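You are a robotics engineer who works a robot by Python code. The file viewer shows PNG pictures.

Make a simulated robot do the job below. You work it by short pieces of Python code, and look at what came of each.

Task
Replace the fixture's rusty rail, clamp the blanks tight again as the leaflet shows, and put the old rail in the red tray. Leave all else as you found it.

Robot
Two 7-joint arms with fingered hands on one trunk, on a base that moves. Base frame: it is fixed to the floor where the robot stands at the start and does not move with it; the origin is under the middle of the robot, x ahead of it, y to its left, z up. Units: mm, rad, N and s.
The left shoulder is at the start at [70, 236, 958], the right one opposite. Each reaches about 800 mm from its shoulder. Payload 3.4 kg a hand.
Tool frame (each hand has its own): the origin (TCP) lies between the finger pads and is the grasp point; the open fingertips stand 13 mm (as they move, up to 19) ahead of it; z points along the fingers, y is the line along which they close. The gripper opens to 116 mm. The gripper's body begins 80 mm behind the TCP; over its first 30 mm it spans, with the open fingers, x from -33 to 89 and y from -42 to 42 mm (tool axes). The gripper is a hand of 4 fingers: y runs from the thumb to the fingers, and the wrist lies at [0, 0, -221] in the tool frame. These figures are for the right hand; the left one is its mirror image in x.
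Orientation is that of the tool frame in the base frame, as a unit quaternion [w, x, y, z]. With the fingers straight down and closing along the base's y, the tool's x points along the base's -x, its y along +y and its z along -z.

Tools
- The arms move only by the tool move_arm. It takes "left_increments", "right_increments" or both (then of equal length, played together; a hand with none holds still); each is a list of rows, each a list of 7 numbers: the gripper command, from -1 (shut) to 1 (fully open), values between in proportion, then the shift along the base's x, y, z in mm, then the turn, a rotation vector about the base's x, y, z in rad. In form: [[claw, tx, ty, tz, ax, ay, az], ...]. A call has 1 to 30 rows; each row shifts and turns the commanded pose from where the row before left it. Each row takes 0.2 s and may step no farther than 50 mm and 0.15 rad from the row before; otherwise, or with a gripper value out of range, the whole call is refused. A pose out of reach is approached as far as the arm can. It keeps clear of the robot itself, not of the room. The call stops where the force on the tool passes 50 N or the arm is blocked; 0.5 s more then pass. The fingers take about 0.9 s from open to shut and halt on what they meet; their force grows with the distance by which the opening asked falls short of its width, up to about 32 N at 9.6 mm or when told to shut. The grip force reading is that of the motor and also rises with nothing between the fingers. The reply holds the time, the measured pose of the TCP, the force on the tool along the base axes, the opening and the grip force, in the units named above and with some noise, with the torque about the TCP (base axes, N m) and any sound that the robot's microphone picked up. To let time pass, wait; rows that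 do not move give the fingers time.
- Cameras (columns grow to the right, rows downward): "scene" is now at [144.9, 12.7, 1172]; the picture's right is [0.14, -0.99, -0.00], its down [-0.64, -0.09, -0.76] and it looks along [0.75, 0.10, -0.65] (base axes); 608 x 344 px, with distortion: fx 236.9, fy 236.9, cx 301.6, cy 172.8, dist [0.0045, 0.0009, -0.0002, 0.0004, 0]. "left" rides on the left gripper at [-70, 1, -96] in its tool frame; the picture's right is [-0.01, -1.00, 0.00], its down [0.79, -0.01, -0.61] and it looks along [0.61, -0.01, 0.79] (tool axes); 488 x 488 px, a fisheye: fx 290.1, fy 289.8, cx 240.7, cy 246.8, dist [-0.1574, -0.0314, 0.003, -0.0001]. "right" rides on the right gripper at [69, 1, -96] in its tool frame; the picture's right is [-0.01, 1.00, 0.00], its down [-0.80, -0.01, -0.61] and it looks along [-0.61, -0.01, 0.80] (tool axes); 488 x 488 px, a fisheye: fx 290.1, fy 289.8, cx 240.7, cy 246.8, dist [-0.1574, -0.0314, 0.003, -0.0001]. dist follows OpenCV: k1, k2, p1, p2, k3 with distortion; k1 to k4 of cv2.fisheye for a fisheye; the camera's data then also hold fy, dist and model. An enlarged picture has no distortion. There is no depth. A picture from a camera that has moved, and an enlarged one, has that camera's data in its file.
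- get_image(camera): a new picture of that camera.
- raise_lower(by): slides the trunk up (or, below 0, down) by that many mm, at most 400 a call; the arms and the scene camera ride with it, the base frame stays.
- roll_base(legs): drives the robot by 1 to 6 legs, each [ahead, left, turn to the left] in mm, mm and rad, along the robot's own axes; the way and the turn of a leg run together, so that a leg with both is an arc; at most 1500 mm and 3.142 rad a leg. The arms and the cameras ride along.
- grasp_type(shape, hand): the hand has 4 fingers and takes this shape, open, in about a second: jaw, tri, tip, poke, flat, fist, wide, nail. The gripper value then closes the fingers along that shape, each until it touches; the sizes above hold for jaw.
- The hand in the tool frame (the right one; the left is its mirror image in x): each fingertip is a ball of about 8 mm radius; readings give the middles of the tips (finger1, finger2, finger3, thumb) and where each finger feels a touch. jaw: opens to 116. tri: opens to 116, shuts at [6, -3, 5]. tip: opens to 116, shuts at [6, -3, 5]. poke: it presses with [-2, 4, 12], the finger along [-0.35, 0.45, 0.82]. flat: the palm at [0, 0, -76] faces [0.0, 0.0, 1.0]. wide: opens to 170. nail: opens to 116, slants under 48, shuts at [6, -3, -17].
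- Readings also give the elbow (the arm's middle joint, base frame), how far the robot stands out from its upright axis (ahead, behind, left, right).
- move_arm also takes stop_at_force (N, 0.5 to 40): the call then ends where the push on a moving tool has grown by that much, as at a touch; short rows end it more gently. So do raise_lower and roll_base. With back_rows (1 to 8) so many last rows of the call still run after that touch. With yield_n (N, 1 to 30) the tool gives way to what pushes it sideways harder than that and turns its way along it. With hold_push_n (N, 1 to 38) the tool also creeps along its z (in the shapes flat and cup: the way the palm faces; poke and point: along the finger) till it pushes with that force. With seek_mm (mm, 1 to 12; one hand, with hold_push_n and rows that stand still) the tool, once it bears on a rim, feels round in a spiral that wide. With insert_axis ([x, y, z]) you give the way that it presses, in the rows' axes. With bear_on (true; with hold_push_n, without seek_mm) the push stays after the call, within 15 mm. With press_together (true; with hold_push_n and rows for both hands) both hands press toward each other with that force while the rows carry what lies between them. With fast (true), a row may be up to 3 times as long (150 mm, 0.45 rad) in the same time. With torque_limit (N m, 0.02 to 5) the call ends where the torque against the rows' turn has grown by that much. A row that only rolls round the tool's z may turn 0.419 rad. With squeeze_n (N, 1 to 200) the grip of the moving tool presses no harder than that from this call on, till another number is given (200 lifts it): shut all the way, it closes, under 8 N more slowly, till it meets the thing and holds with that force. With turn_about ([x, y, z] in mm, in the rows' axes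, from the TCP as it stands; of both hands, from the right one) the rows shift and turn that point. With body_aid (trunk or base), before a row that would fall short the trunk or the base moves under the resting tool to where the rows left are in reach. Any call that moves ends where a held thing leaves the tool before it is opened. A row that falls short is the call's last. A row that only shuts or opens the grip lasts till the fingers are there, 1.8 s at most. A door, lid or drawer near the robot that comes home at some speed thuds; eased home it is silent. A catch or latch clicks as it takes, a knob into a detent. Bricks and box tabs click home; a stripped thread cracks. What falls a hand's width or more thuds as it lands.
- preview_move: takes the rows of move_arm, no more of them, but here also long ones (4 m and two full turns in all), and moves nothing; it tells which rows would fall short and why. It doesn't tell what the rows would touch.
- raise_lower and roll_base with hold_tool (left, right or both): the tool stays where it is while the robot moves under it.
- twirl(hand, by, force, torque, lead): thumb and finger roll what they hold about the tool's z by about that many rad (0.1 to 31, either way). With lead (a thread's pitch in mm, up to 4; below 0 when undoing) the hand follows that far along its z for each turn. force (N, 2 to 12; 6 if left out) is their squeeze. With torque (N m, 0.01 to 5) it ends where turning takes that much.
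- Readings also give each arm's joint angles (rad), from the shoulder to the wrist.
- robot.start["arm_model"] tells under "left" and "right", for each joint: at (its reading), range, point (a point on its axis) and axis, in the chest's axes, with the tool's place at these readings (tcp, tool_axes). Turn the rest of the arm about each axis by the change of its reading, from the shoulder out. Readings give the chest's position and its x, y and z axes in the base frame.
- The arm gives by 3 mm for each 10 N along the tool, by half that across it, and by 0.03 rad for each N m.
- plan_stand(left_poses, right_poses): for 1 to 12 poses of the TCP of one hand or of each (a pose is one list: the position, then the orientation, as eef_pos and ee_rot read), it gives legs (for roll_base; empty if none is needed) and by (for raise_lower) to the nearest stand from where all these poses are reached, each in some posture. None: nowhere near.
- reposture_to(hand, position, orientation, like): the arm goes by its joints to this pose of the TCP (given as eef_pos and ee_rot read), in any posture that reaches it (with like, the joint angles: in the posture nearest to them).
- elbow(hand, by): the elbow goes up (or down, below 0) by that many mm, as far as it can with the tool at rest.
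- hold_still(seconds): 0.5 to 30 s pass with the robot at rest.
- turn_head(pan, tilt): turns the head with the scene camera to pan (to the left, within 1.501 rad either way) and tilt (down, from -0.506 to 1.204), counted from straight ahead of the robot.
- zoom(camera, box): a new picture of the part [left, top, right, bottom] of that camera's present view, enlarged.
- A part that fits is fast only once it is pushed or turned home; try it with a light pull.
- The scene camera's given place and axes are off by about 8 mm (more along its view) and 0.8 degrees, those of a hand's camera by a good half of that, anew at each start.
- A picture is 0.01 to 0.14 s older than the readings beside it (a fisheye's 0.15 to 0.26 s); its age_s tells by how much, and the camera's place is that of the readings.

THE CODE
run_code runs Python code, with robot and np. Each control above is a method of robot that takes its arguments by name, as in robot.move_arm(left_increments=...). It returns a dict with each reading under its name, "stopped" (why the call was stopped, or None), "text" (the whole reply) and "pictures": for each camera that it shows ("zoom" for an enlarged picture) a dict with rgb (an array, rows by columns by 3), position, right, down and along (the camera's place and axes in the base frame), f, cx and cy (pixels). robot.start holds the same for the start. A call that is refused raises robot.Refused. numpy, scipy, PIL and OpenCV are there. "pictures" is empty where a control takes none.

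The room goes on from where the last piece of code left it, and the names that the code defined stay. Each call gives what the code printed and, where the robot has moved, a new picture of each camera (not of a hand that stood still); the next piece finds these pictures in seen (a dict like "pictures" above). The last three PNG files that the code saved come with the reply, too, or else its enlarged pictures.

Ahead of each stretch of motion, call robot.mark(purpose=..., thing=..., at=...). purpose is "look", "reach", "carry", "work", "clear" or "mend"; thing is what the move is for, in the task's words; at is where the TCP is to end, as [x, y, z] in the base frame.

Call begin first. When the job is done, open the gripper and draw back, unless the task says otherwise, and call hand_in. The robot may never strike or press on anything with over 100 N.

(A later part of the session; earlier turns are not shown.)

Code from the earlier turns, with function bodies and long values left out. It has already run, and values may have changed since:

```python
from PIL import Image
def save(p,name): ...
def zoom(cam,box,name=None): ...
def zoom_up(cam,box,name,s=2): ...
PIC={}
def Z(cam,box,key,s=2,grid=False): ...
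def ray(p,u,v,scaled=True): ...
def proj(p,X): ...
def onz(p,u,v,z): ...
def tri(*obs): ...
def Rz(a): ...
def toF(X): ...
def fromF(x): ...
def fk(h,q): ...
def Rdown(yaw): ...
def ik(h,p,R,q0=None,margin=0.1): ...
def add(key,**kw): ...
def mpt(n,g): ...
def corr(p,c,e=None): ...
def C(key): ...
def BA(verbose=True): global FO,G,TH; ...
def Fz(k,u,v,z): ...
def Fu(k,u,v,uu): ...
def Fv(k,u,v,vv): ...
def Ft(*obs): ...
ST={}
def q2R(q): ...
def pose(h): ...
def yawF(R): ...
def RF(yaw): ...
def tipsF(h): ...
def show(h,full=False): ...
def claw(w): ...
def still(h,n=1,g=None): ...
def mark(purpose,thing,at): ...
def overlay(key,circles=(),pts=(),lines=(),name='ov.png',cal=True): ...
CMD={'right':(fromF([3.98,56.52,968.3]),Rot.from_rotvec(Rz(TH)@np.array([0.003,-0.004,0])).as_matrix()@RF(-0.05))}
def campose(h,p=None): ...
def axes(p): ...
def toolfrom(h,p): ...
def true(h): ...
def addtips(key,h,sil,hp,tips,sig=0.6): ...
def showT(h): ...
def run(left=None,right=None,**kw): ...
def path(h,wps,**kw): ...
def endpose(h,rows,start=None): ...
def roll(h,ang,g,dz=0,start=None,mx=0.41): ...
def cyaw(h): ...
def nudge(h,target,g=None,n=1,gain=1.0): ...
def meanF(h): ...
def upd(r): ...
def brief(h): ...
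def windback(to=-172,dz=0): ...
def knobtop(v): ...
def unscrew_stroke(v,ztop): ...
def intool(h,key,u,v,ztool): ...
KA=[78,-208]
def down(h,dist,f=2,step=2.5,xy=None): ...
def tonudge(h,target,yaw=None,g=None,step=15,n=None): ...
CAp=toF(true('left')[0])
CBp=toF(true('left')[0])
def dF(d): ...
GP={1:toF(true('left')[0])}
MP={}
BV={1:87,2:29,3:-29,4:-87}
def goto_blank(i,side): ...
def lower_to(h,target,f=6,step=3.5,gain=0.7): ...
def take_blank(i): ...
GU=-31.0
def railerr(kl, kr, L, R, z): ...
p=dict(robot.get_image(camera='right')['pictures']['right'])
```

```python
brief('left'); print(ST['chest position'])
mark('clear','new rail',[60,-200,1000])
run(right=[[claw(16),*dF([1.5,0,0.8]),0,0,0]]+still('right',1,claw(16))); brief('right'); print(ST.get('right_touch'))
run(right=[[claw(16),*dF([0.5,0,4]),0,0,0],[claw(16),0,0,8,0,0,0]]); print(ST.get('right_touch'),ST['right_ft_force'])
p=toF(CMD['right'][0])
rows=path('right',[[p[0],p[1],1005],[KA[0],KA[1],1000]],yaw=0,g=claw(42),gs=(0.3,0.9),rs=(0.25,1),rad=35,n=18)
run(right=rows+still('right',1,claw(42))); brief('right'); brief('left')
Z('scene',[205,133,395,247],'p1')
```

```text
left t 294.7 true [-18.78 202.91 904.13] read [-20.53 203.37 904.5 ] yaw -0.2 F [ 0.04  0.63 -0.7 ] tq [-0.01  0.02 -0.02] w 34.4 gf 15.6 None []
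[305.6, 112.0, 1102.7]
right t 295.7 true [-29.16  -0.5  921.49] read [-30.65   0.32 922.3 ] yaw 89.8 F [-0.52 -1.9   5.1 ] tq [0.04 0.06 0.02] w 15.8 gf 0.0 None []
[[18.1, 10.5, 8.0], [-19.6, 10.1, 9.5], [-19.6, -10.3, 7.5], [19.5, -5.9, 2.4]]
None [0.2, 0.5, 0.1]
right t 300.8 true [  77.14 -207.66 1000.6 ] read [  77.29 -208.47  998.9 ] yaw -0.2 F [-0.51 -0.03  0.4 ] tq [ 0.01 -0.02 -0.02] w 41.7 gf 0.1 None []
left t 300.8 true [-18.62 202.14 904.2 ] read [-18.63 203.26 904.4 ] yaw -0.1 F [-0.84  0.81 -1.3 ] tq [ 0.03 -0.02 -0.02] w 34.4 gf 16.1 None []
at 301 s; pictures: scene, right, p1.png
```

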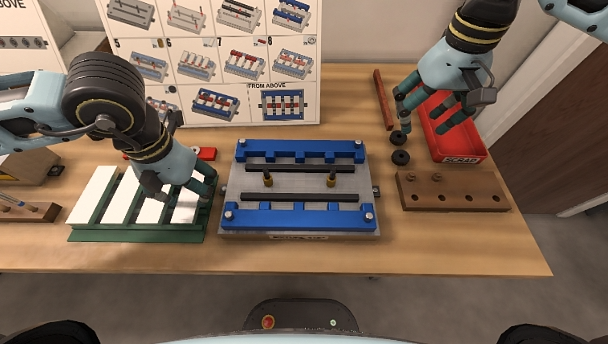

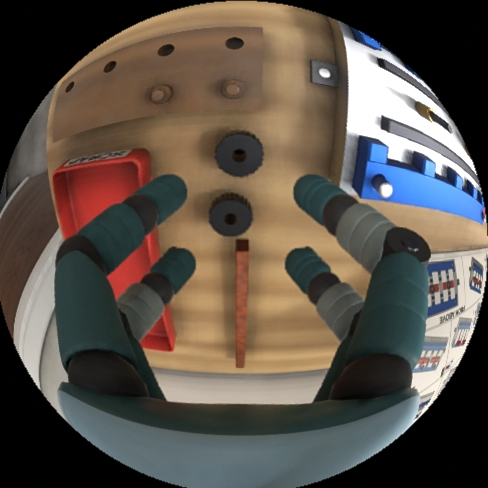

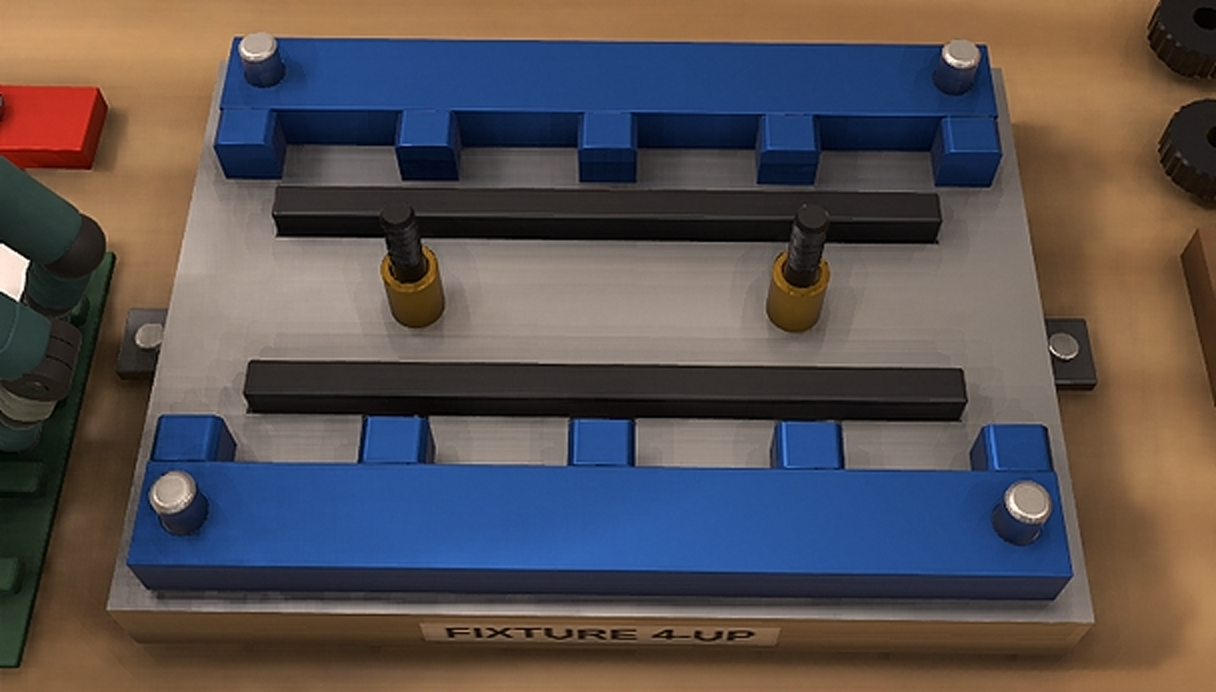

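```python
rc=[Fz('p1',*p,921.8) for p in [(248,360),(243,396),(963,369),(966,404)]]; print(rc,np.mean(rc,0))
mark('carry','blank 4',[0,BV[4],934.7])
p=toF(CMD['left'][0])
rows=path('left',[[p[0],p[1],990],[0,BV[4]+15,1000],[0,BV[4],985],[0,BV[4],949]],yaw=0,rad=30,step=42)
print(robot.preview_move(left_increments=rows)['text'])
run(left=rows+still('left',2)); brief('left'); print(ST['left_touch'])
Z('left',[130,70,360,340],'q1'); Z('scene',[300,140,401,225],'q2')
```

```text
[array([-26.36, 104.44, 921.8 ]), array([-38.06, 104.13, 921.8 ]), array([ -26.76, -104.73,  921.8 ]), array([ -38.08, -104.26,  921.8 ])] [-32.31  -0.11 921.8 ]
every row is in reach
left fingertips at the last pose, as now bent (base frame): [[647.0, -41.0, 944.0], [610.0, -31.0, 943.0], [598.0, -77.0, 944.0], [635.0, -87.0, 944.0]]
left t 304.9 true [  0.96 -87.72 947.1 ] read [ -1.09 -86.17 946.8 ] yaw -0.1 F [ 0.05 -0.06 -1.93] tq [-0.03  0.    0.02] w 34.4 gf 16.1 None []
[[-18.1, 18.7, 4.5], [19.8, 19.0, 4.6], [18.7, -19.1, 4.0], [-18.7, -18.9, 4.7]]
at 305 s; pictures: scene, left, q1.png, q2.png
```

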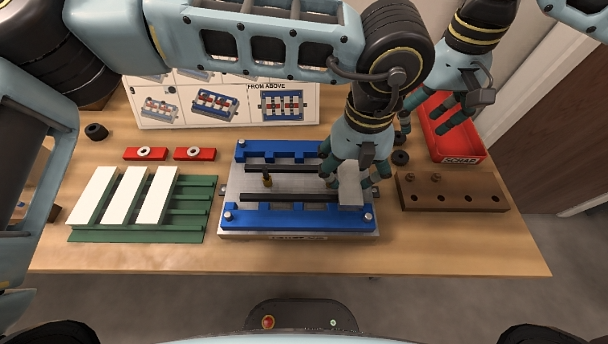

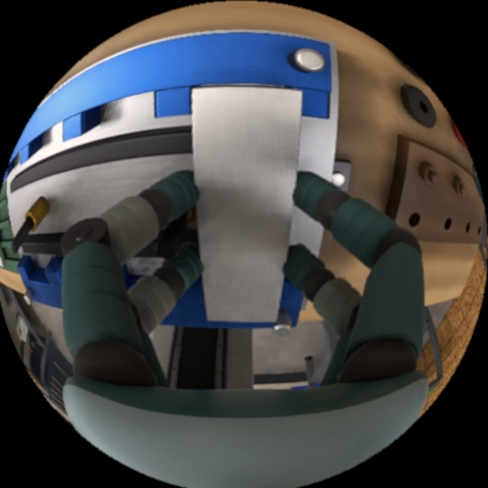

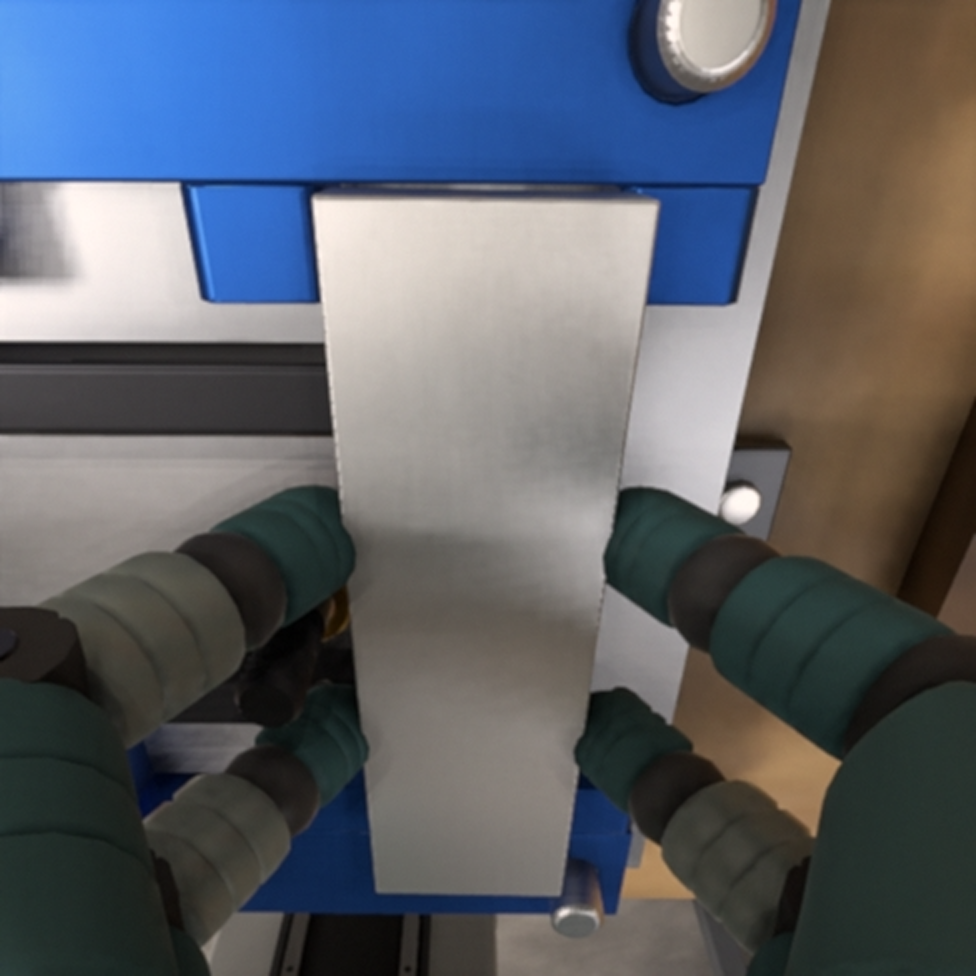

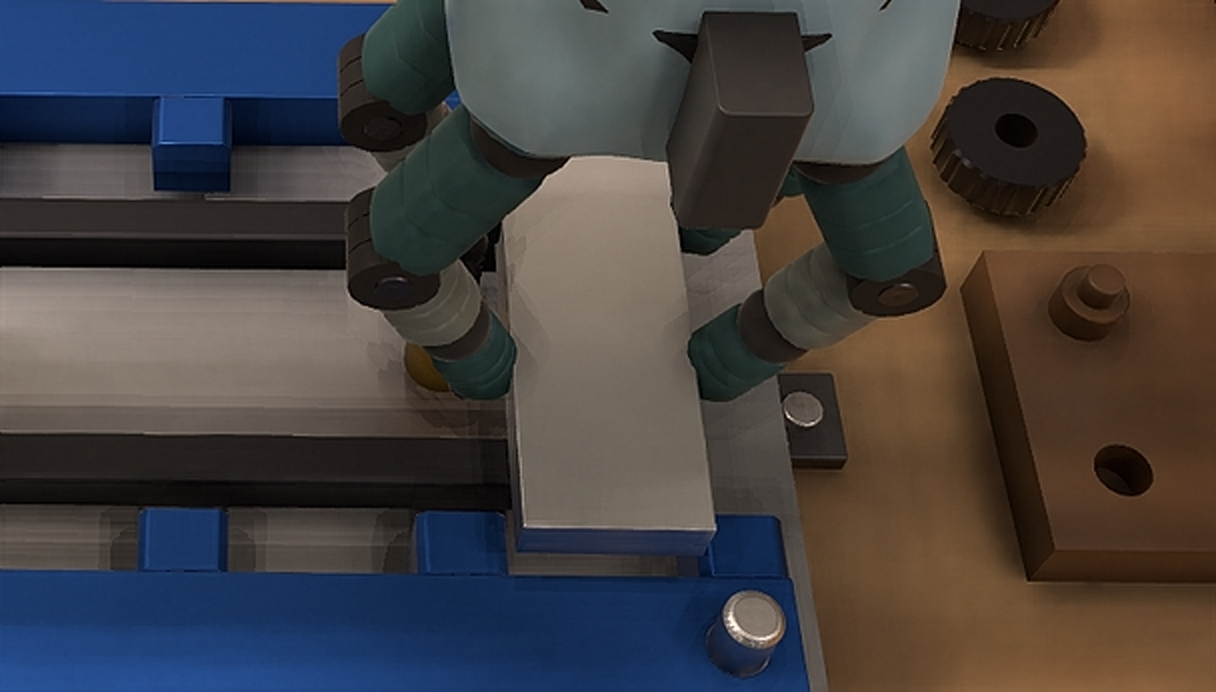

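```python
def blankerr(k,corners,zt,vi,edge):
    c=np.array([Fz(k,*p,zt) for p in corners]); m=c.mean(0); d=c[:2].mean(0)-c[2:].mean(0)
    e=[Fz(k,*p,929) for p in edge]
    print(c,'centre',m,'len',np.linalg.norm(d),'yaw',np.degrees(np.arctan2(d[1],d[0])),'edge',e)
blankerr('q1',[(312,196),(660,200),(375,892),(561,895)],946.2,-87,[(250,182),(700,185),(765,184),(181,182),(260,302),(690,304)])
print('orig',[Fz('k5',*p,933.8) for p in [(322,207),(655,209),(385,886),(568,888)]],[Fz('k5',*p,929) for p in [(250,194),(700,197),(810,195),(171,195),(260,324),(690,326)]])
```

```text
[[  62.09  -68.62  946.2 ]
 [  61.89 -107.18  946.2 ]
 [ -59.1   -67.31  946.2 ]
 [ -59.61 -106.2   946.2 ]] centre [  1.31 -87.33 946.2 ] len 121.34908226080607 yaw -0.541441970439505 edge [array([ 62.49, -57.76, 929.  ]), array([  62.43, -115.72,  929.  ]), array([  62.57, -124.04,  929.  ]), array([ 62.45, -48.86, 929.  ]), array([ 48.61, -56.81, 929.  ]), array([  48.66, -117.  ,  929.  ])]
orig [array([ 60.8 , -68.86, 933.8 ]), array([  60.75, -106.18,  933.8 ]), array([-57.41, -68.75, 933.8 ]), array([ -57.63, -106.7 ,  933.8 ])] [array([ 61.71, -59.8 , 929.  ]), array([  61.62, -112.23,  929.  ]), array([  61.86, -124.95,  929.  ]), array([ 61.58, -50.54, 929.  ]), array([ 47.89, -58.73, 929.  ]), array([  47.91, -113.6 ,  929.  ])]
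at 305 s; pictures: none, as the robot has not moved
```

```python
run(left=[[-1,*dF([-0.5,0.9,-1.5]),0,0,0.008]]+[[-1,0,0,-2,0,0,0]]*8,stop_at_force=6); brief('left')
Z('left',[130,70,360,340],'q1')
```

```text
left t 307.5 true [  0.18 -87.83 933.69] read [ -1.13 -85.66 934.2 ] yaw 0.4 F [ 1.29 -0.17  0.4 ] tq [0.03 0.01 0.  ] w 35.0 gf 15.9 stopped in row 9 (left hand): the force on the tool changed by as much as was asked; the commanded pose now lies on the row's line, as far along as the tool got []
at 308 s; pictures: scene, left, q1.png
```

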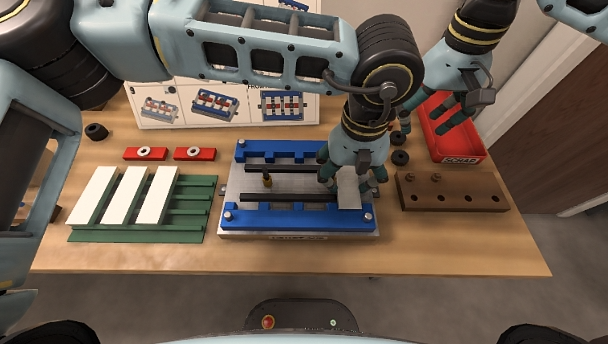

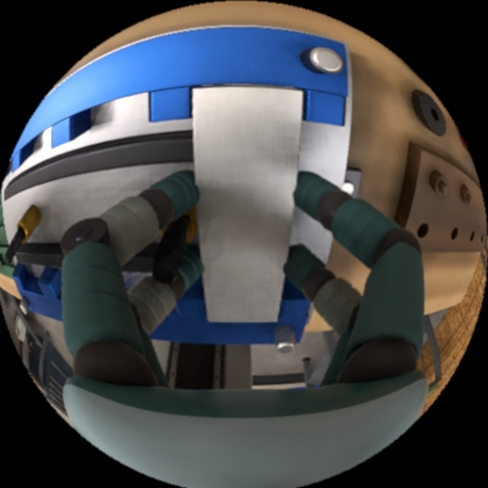

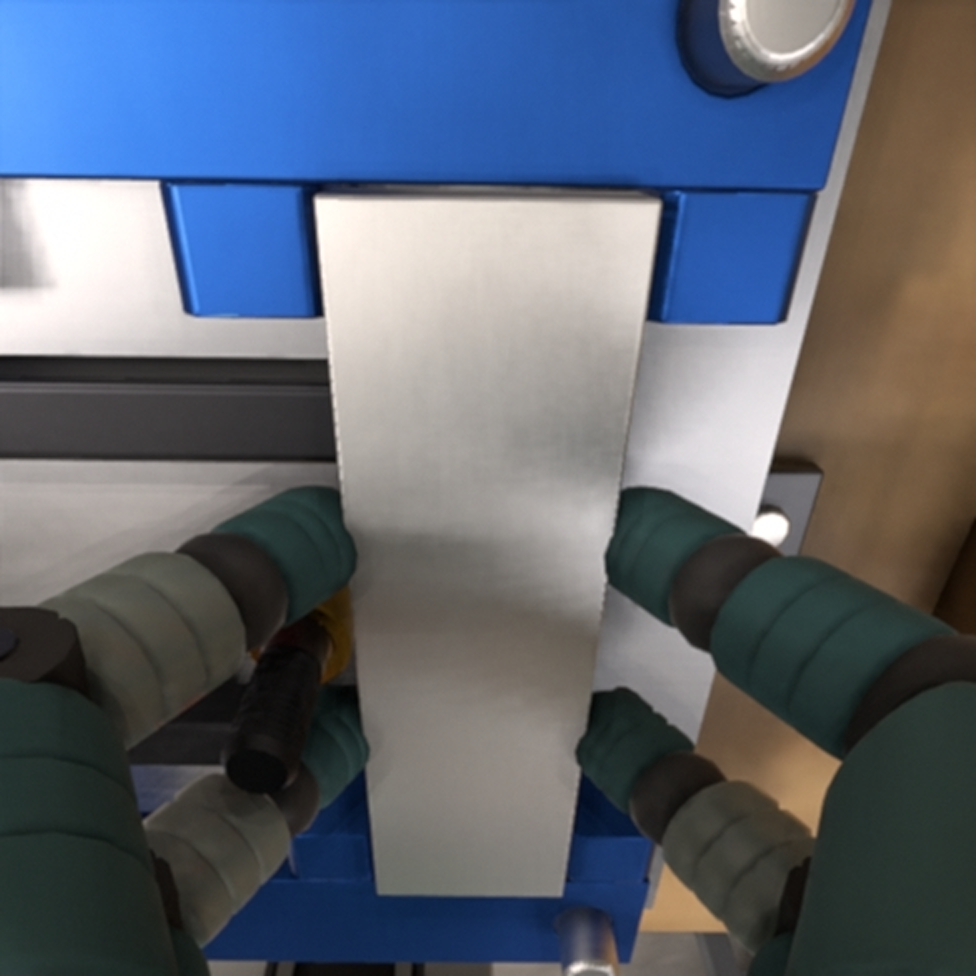

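```python
Z('scene',[55,155,195,235],'r1')
print(MP,GP)
def goto_mat(i,tgt):
    p=toF(CMD['left'][0])
    mark('clear','blank %d'%(i+1),[p[0],p[1],985])
    run(left=[[claw(41),0,0,0.3,0,0,0]]+still('left',1,claw(41)))
    mark('reach','blank %d'%i,[tgt[0],tgt[1],904.5])
    rows=path('left',[[p[0],p[1],1000],[tgt[0],tgt[1]-15,985],[tgt[0],tgt[1],960],[tgt[0],tgt[1],922]],yaw=0,rad=30,step=48)
    run(left=rows); brief('left')
```

```text
{1: array([-20.26, 382.28, 904.02]), 2: array([-20.61, 322.35, 905.22]), 3: array([-19.71, 263.04, 905.91]), 4: array([-20.23, 201.31, 903.53])} {1: array([ -0.14,  86.73, 934.22]), 2: array([  0.34,  28.32, 934.97]), 3: array([ -0.24, -28.36, 934.76]), 4: array([  0.84, -86.37, 934.67])}
at 308 s; pictures: r1.png
```

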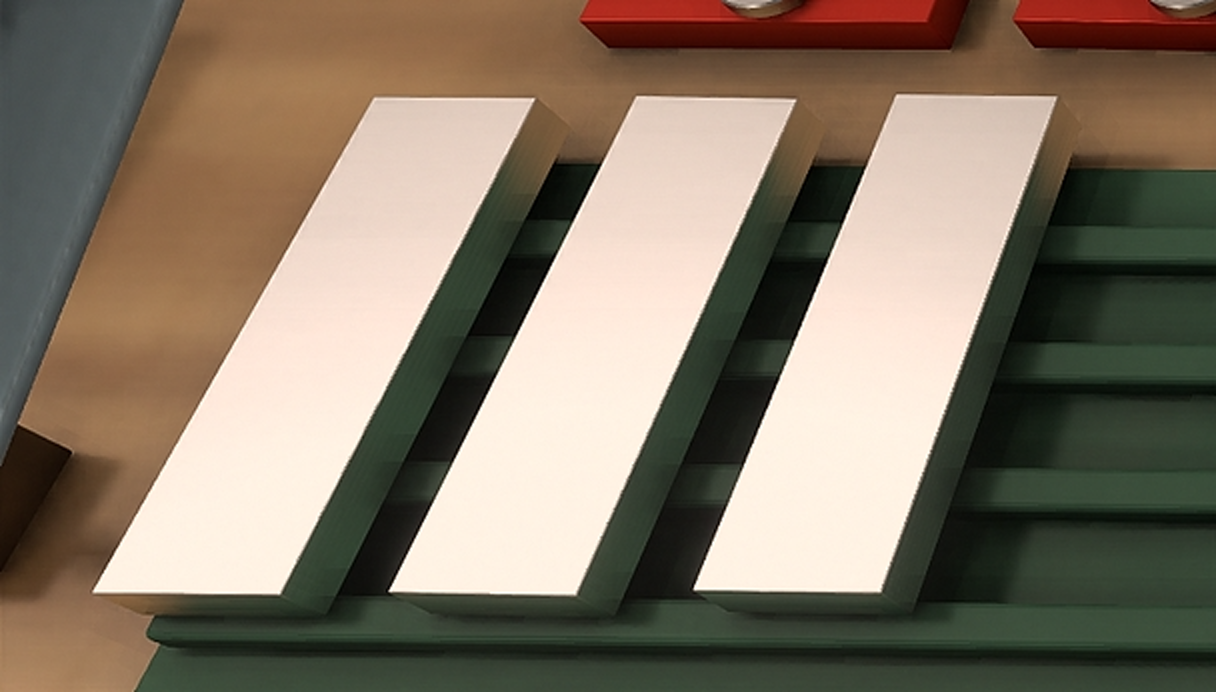

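```python
BM={}
for i,c in {1:[(373,98),(535,99),(93,593),(281,595)],2:[(635,97),(797,99),(388,592),(576,596)],3:[(896,95),(1057,96),(693,590),(881,592)]}.items():
    c=np.array([Fz('r1',*p,903.8) for p in c]); d=c[:2].mean(0)-c[2:].mean(0); BM[i]=c.mean(0); print(i,BM[i],np.linalg.norm(d),np.degrees(np.arctan2(d[1],d[0])))
def fetch(i):
    t=(BM[i][:2]+MP[i][:2])/2
    goto_mat(i,[t[0],t[1]-0.5])
    lower_to('left',[t[0],t[1]-0.5,904.8],f=6,step=4); print(ST.get('left_touch'))
    p=toF(true('left')[0]); d=np.clip(np.array([t[0],t[1],904.6])-p,-2,2)*0.7
    run(left=[[claw(38),*dF(d),0,0,0]]+still('left',2,-1),squeeze_n=16); brief('left'); print(ST.get('left_touch'))
    assert 30<ST['left_grip_width']<39
    gz=toF(true('left')[0])[2]
    mark('carry','blank %d'%i,[0,BV[i],gz+30])
    p=toF(CMD['left'][0])
    rows=path('left',[[p[0],p[1],990],[0,BV[i]+15,1000],[0,BV[i],985],[0,BV[i],gz+44.5]],yaw=0,rad=30,step=42)
    run(left=rows+still('left',2)); brief('left')
    Z('left',[130,70,360,340],'q1'); return gz
gz=fetch(3)
```

```text
1 [-20.54 382.38 903.8 ] 119.42340214777936 0.24933207875597715
2 [-19.78 322.72 903.8 ] 119.59845923182259 -0.5019838663708109
3 [-18.43 262.41 903.8 ] 119.67297728551 -0.16268516384452403
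left t 312.7 true [-18.69 262.72 921.24] read [-19.12 261.86 920.8 ] yaw -0.3 F [0.96 0.67 0.6 ] tq [0.05 0.01 0.01] w 40.4 gf 0.1 None []
left t 314.1 true [-19.31 262.33 904.74] read [-18.96 260.87 904.  ] yaw -0.1 F [0.25 1.   0.9 ] tq [ 0.    0.   -0.02] w 40.4 gf 0.1 None []
None
left t 315.3 true [-19.34 262.57 904.27] read [-18.94 261.18 903.5 ] yaw -0.1 F [ 0.08 -0.78  0.1 ] tq [-0.06 -0.01  0.02] w 35.2 gf 16.2 None []
[[-19.3, 19.0, 3.2], [18.4, 19.0, 4.5], [19.9, -19.0, 4.1], [-18.5, -18.7, 4.0]]
left t 319.5 true [  2.28 -28.96 947.93] read [  1.53 -29.11 946.5 ] yaw -0.2 F [-0.09 -0.   -1.51] tq [0.   0.02 0.  ] w 35.1 gf 16.2 None []
at 319 s; pictures: scene, left, q1.png
```

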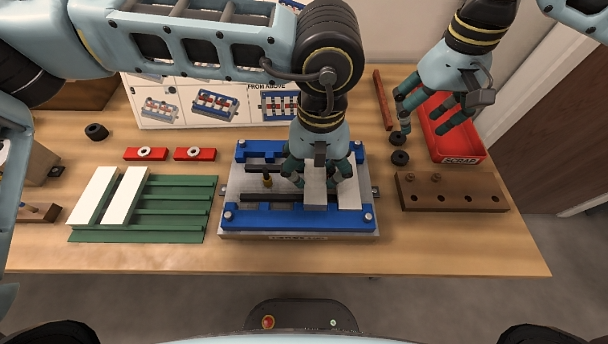

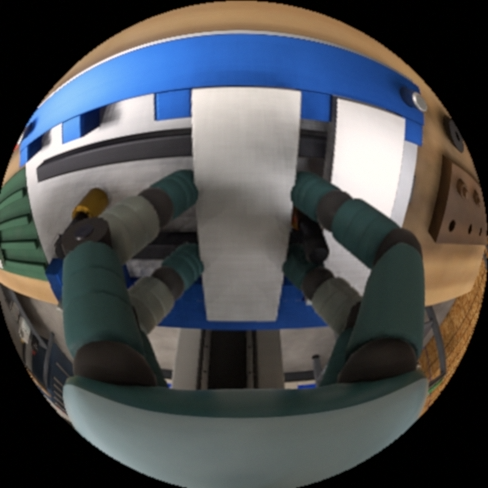

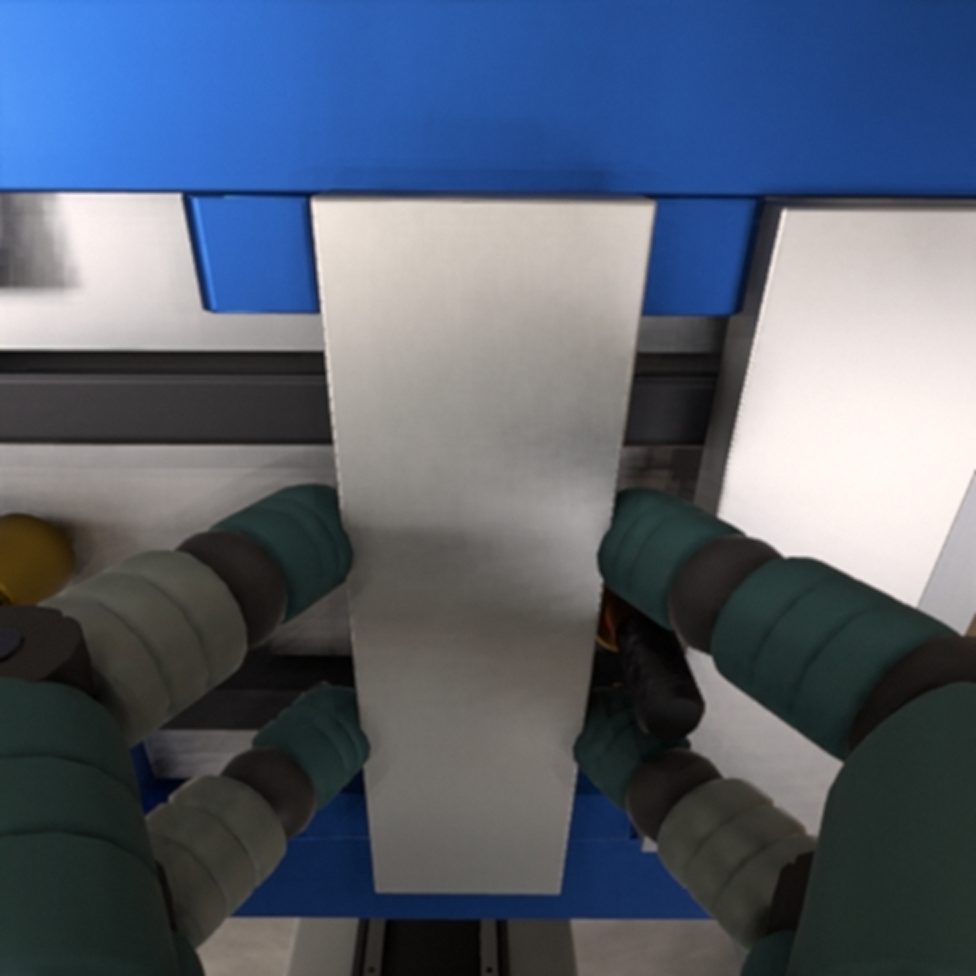

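```python
def blankfix(k,corners,i,edge,tooth):
    """edge: two points of the pocket's end edge; tooth: left corner of the tooth left of the pocket (top, at its root)"""
    p=toF(toolfrom('left',PIC[k])[0]); zt=p[2]
    for _ in range(6):
        c=np.array([Fz(k,*q,zt) for q in corners]); d=c[:2].mean(0)-c[2:].mean(0); zt+=(np.linalg.norm(d)-120)*0.8
    e=np.array([Fz(k,*q,929) for q in edge]); t=Fz(k,*tooth,929)
    du=c[:2,0].mean()-(e[:,0].mean()-0.85); dv=c[:,1].mean()-BV[i]; yaw=np.degrees(np.arctan2(d[1],d[0]))
    print('top-tcp %.1f'%(zt-p[2]),'du %.2f dv %.2f yaw %.2f'%(du,dv,yaw),'edge',e[:,0],'tooth v rel',t[1]-BV[i]); return du,dv,yaw
def seat(du,dv,yaw):
    run(left=[[-1,*dF([-du*0.85,-dv*0.85,-1.0]),0,0,float(-np.radians(yaw))]]+[[-1,0,0,-2,0,0,0]]*9,stop_at_force=6); brief('left')
    Z('left',[130,70,360,340],'q2')
e=blankfix('q1',[(311,197),(655,200),(375,891),(560,894)],3,[(250,192),(700,195)],(183,193))
seat(*e)
```

```text
top-tcp -0.1 du 1.51 dv 0.65 yaw -0.50 edge [62.73 62.59] tooth v rel 39.00156699558909
left t 322.0 true [ -1.84 -29.2  933.78] read [ -1.43 -29.29 933.6 ] yaw 0.4 F [0.26 0.17 0.4 ] tq [-0.03 -0.01  0.01] w 35.5 gf 16.4 stopped in row 10 (left hand): the force on the tool changed by as much as was asked; the commanded pose now lies on the row's line, as far along as the tool got []
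at 322 s; pictures: scene, left, q2.png
```

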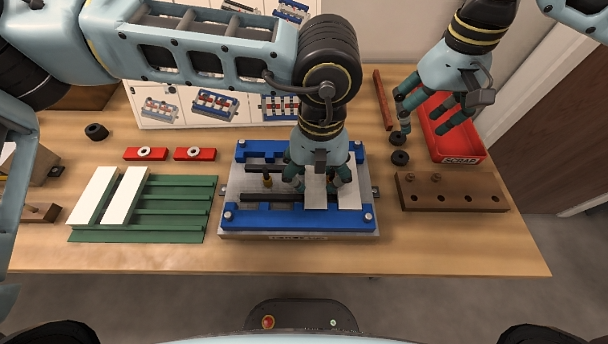

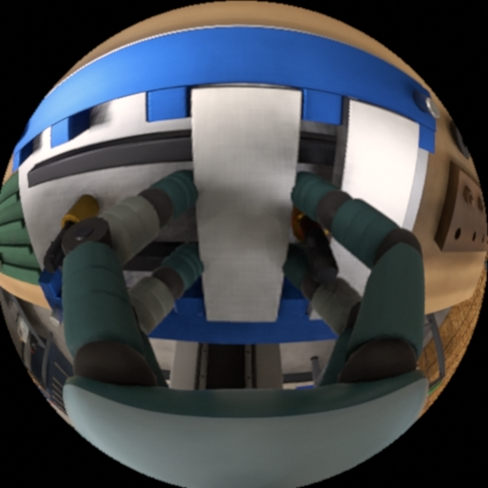

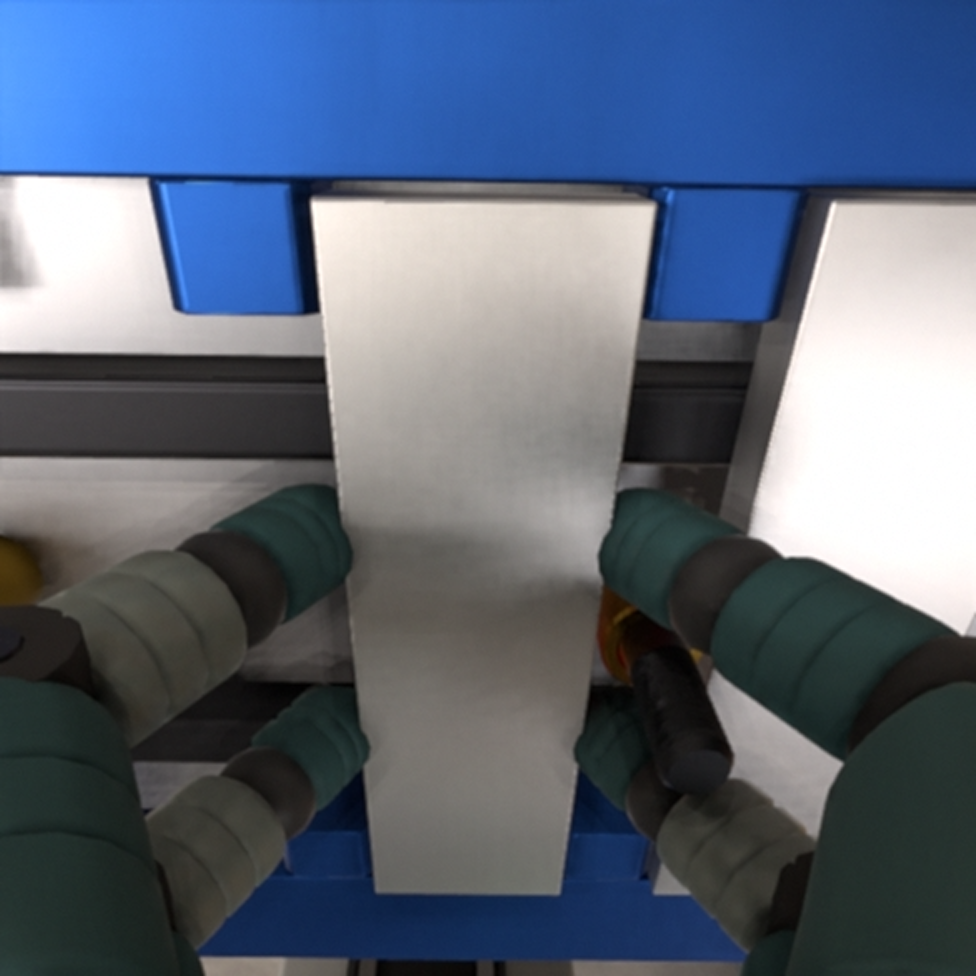

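```python
gz=fetch(2)
```

```text
left t 327.3 true [-20.7  322.42 923.38] read [-20.49 322.19 923.5 ] yaw 0.3 F [-0.24 -0.27  0.2 ] tq [-0.01  0.03  0.03] w 41.2 gf 0.0 None []
left t 328.7 true [-18.2  321.28 903.61] read [-20.46 323.23 904.2 ] yaw 0.3 F [ 0.19  0.46 -0.3 ] tq [-0.01  0.01  0.03] w 41.2 gf 0.0 None []
None
left t 329.8 true [-20.36 322.9  904.98] read [-20.42 322.31 904.4 ] yaw 0.3 F [ 0.43 -0.22  0.18] tq [-0.01  0.05  0.02] w 34.7 gf 16.1 None []
[[-18.6, 18.7, 3.7], [19.5, 20.2, 4.4], [18.9, -19.6, 3.1], [-19.5, -18.9, 4.3]]
left t 334.1 true [  0.35  28.67 949.71] read [  0.16  28.52 950.8 ] yaw 0.3 F [-0.03  0.08 -1.55] tq [0.   0.03 0.  ] w 34.7 gf 16.4 None []
at 334 s; pictures: scene, left, q1.png
```

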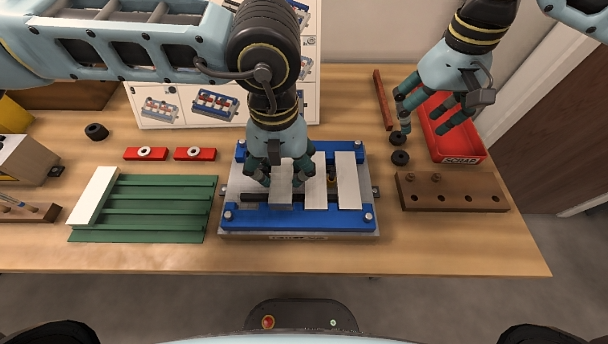

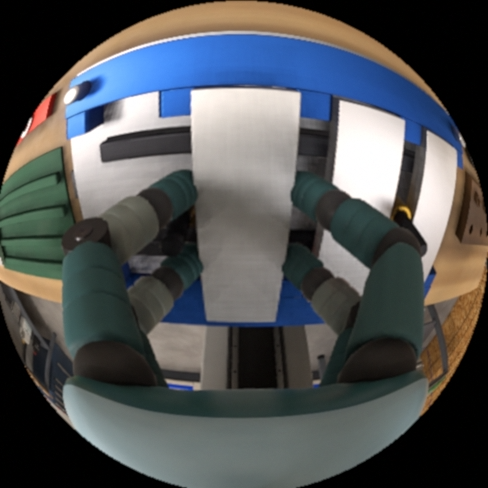

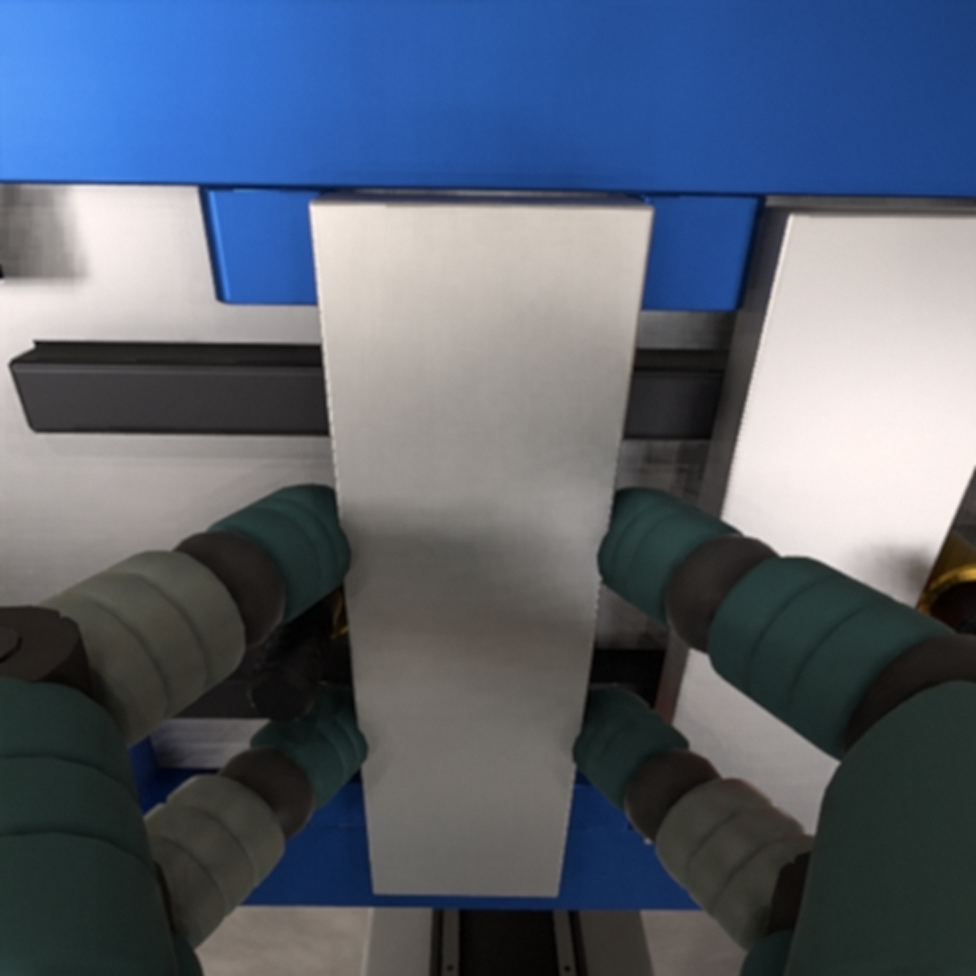

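```python
e=blankfix('q1',[(309,202),(654,207),(372,893),(558,897)],2,[(250,186),(700,193)],(198,186))
seat(e[0],e[1]+0.3,e[2])
z=toF(true('left')[0])[2]; print(z-gz)
if z-gz<31.5: gz=fetch(1)
```

```text
top-tcp -0.1 du 0.56 dv 0.62 yaw -0.16 edge [61.13 61.08] tooth v rel 37.661253286534446
left t 336.4 true [ -0.36  28.72 933.57] read [ -0.86  28.87 933.3 ] yaw 0.3 F [-0.27  0.24  4.2 ] tq [0.03 0.07 0.05] w 35.5 gf 15.6 None []
28.594410082600575
left t 341.6 true [-20.06 381.99 923.54] read [-19.83 383.06 921.5 ] yaw 0.3 F [ 0.63 -0.04  0.4 ] tq [0.04 0.02 0.01] w 39.5 gf 0.1 None []
left t 343.1 true [-20.38 381.92 902.68] read [-19.68 381.34 902.6 ] yaw 0.4 F [-0.49  0.28  0.3 ] tq [0.   0.   0.01] w 39.5 gf 0.0 None []
None
left t 344.2 true [-19.9  381.9  905.05] read [-19.32 381.54 904.4 ] yaw 0.3 F [ 0.18  0.14 -0.21] tq [ 0.01 -0.01 -0.03] w 33.0 gf 16.1 None []
[[-19.2, 19.2, 5.6], [19.2, 18.6, 4.9], [19.2, -19.4, 5.0], [-19.5, -19.2, 2.9]]
left t 348.5 true [  1.22  86.03 949.2 ] read [  0.81  85.98 950.1 ] yaw 0.4 F [ 0.03  0.03 -1.71] tq [-0.    0.01 -0.01] w 33.0 gf 15.9 None []
at 349 s; pictures: scene, left, q2.png, q1.png
```

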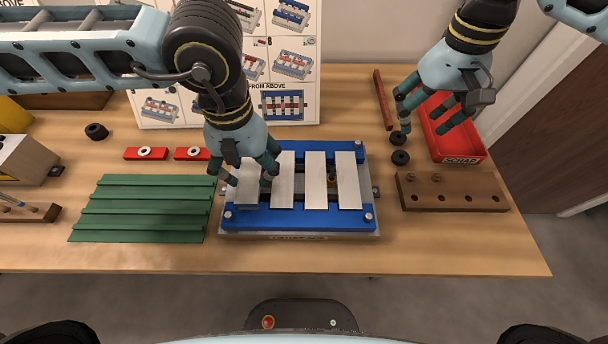

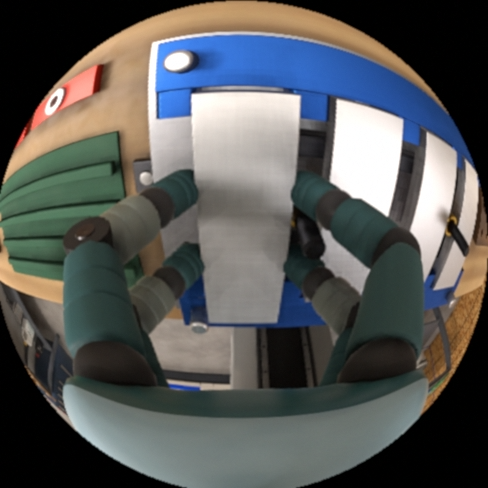

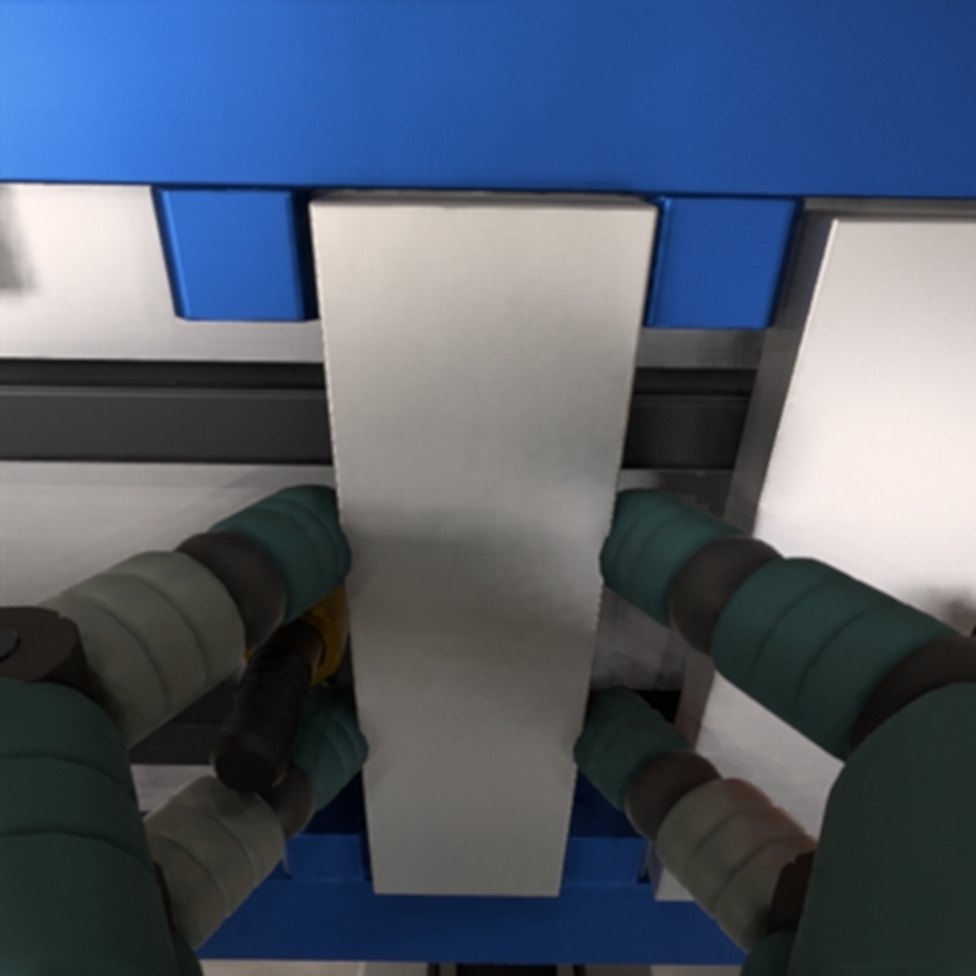

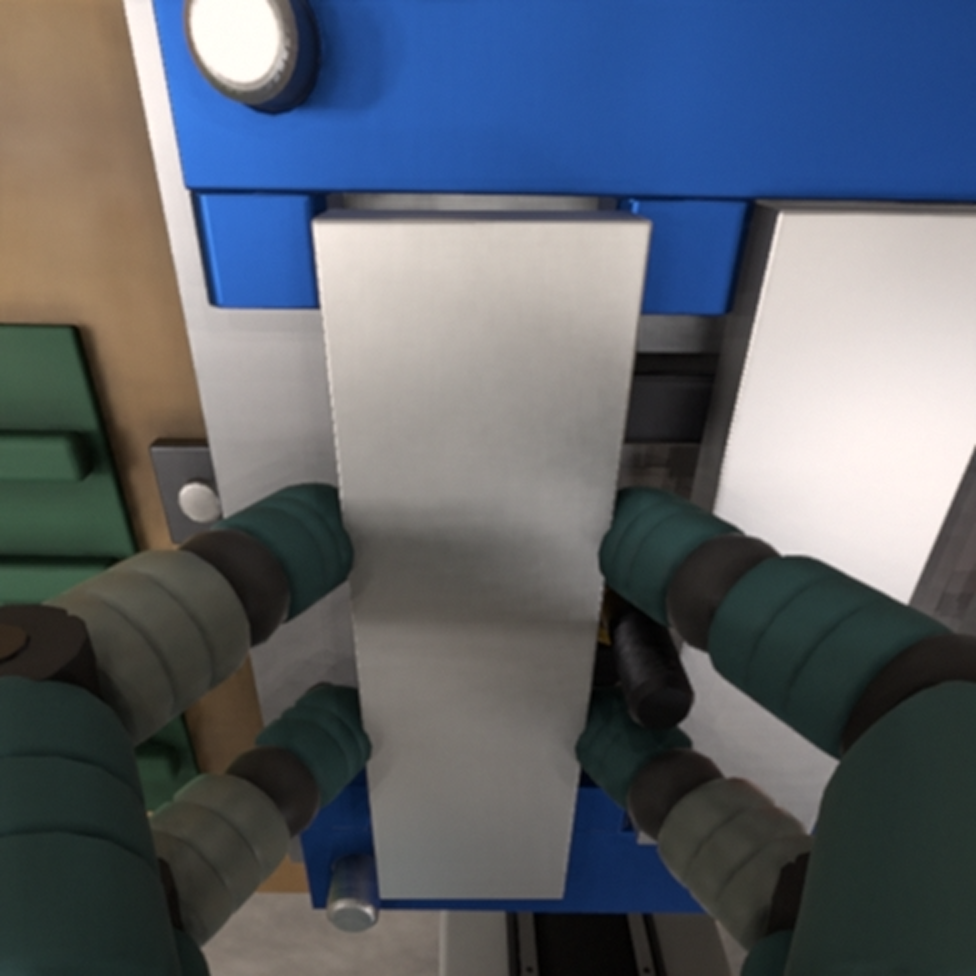

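```python
e=blankfix('q1',[(313,220),(651,222),(379,897),(564,900)],1,[(250,189),(700,196)],(194,189))
seat(e[0],e[1],e[2])
z=toF(true('left')[0])[2]; print(z-gz)
Z('scene',[110,135,230,175],'r2')
```

```text
top-tcp -0.4 du -0.71 dv -0.75 yaw 0.46 edge [61.7  61.65] tooth v rel 37.45104590112385
left t 351.3 true [  0.61  88.5  934.16] read [  0.75  87.72 934.5 ] yaw -0.1 F [ 0.1  -0.39 -0.3 ] tq [-0.04  0.03  0.01] w 33.1 gf 16.1 stopped in row 10 (left hand): the force on the tool changed by as much as was asked; the commanded pose now lies on the row's line, as far along as the tool got []
29.113801407399933
at 351 s; pictures: scene, left, q2.png, r2.png
```

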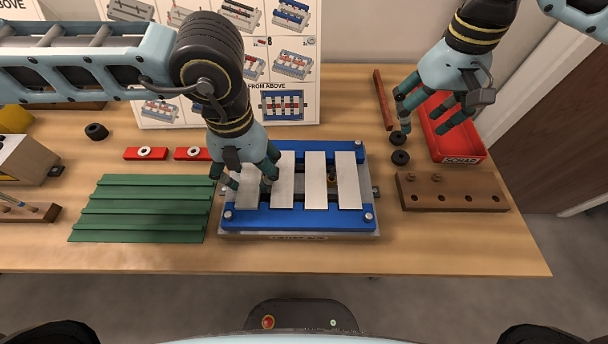

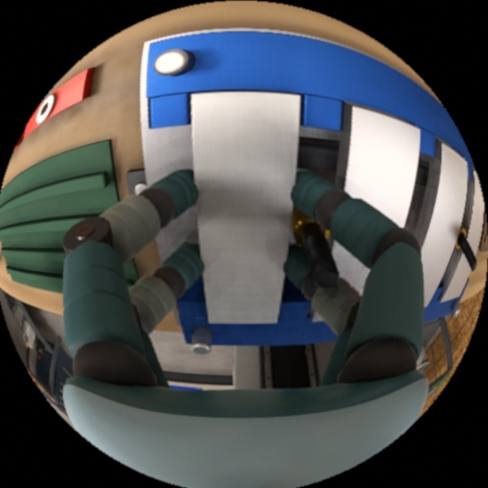

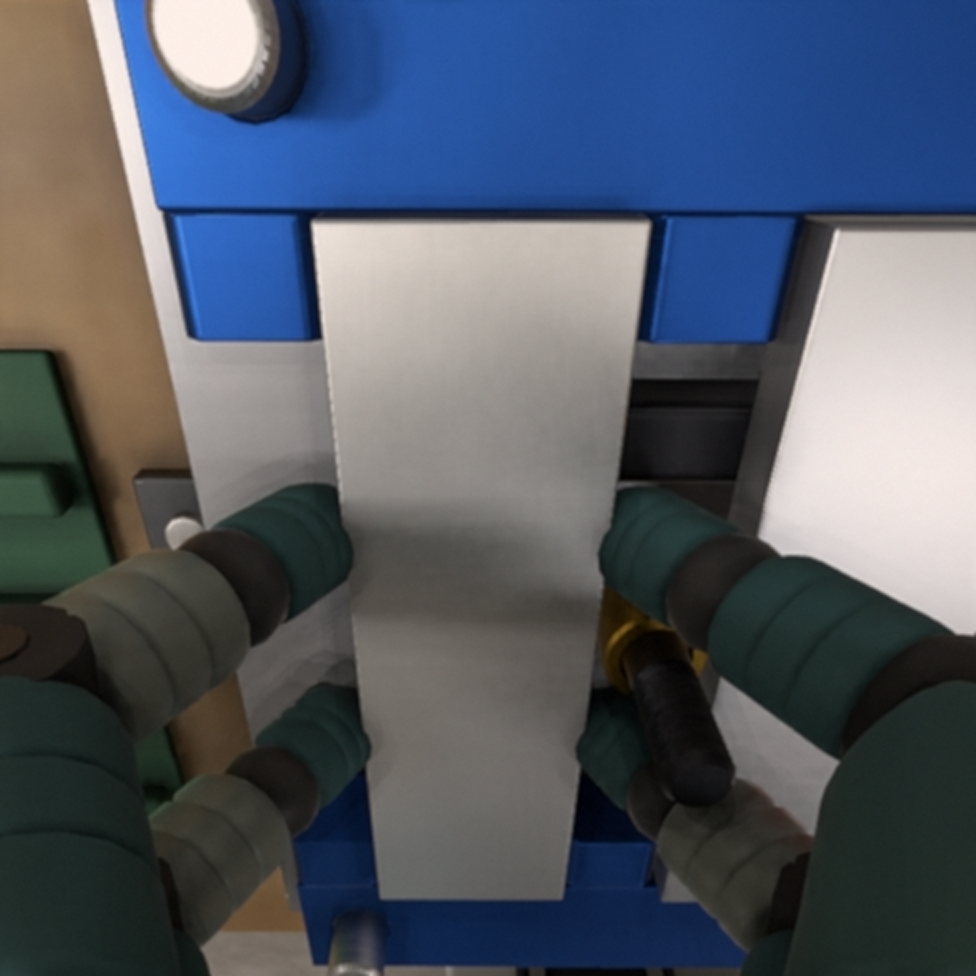

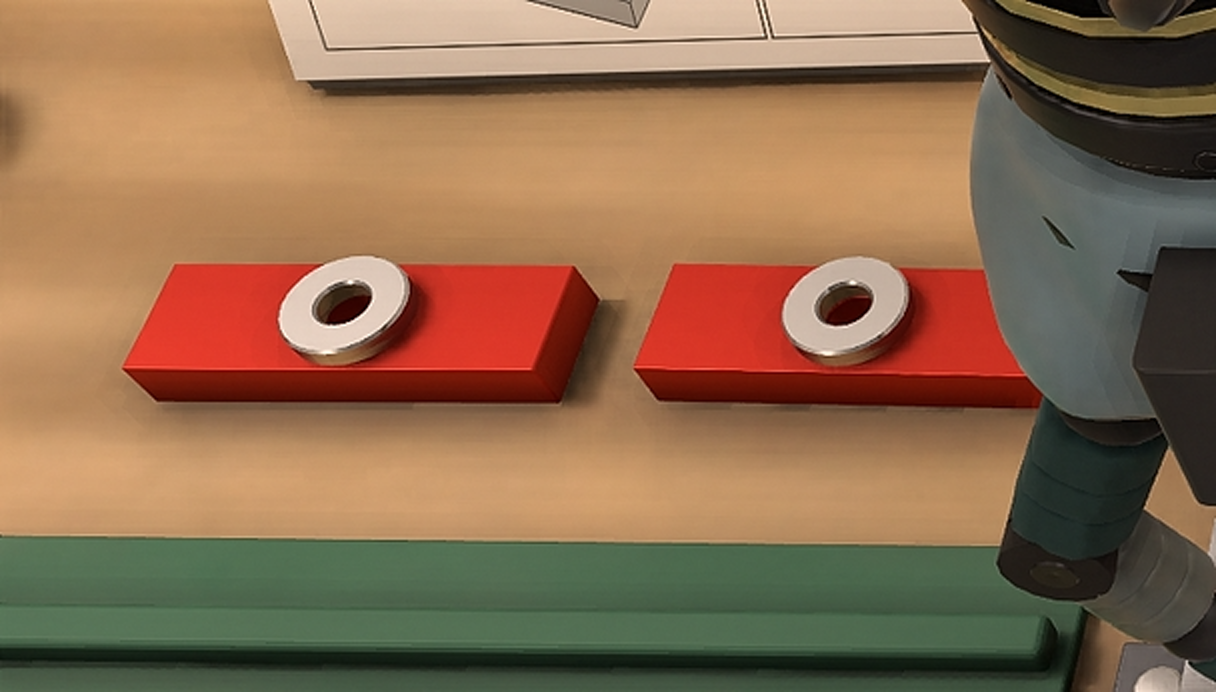

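```python
print('A',np.mean([Fz('r2',*p,891.8) for p in [(175,264),(572,266),(123,368),(532,371)]],0),Fz('r2',344,303,896.4),'B',[Fz('r2',*p,891.8) for p in [(673,264),(634,368),(980,270),(1020,375)]],Fz('r2',845,304,896.4),CAp,CBp)
p=toF(CMD['left'][0])
mark('clear','blank 1',[p[0],p[1],985])
run(left=[[claw(41),0,0,0.3,0,0,0]]+still('left',1,claw(41)))
tB=[84.8,226.5]
mark('reach','right clamp',[*tB,894.5])
rows=path('left',[[p[0],p[1],1000],[tB[0],tB[1],985],[*tB,912]],yaw=89,g=claw(44),gs=(0.3,0.7),rad=30,rs=(0.27,0.85),n=22)
print(robot.preview_move(left_increments=rows)['text'])
run(left=rows+still('left',1,claw(44))); brief('left')
Z('left',[150,110,340,310],'j3'); Z('scene',[205,133,395,247],'p2')
```

```text
A [ 84.36 332.05 891.8 ] [ 84.38 330.91 896.4 ] B [array([ 99.23, 268.48, 891.8 ]), array([ 71.73, 268.47, 891.8 ]), array([ 98.41, 202.6 , 891.8 ]), array([ 70.92, 188.06, 891.8 ])] [ 85.41 226.35 896.4 ] [ 86.07 333.33 893.82] [ 85.02 227.31 893.79]
every row is in reach
left fingertips at the last pose, as now bent (base frame): [[765.0, 247.0, 907.0], [754.0, 210.0, 906.0], [808.0, 195.0, 906.0], [819.0, 231.0, 908.0]]
left t 357.2 true [ 84.66 226.27 912.17] read [ 84.93 227.49 911.1 ] yaw 88.6 F [0.26 0.17 0.2 ] tq [-0.02 -0.01 -0.02] w 43.8 gf 0.1 None []
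at 357 s; pictures: scene, left, j3.png, p2.png
```

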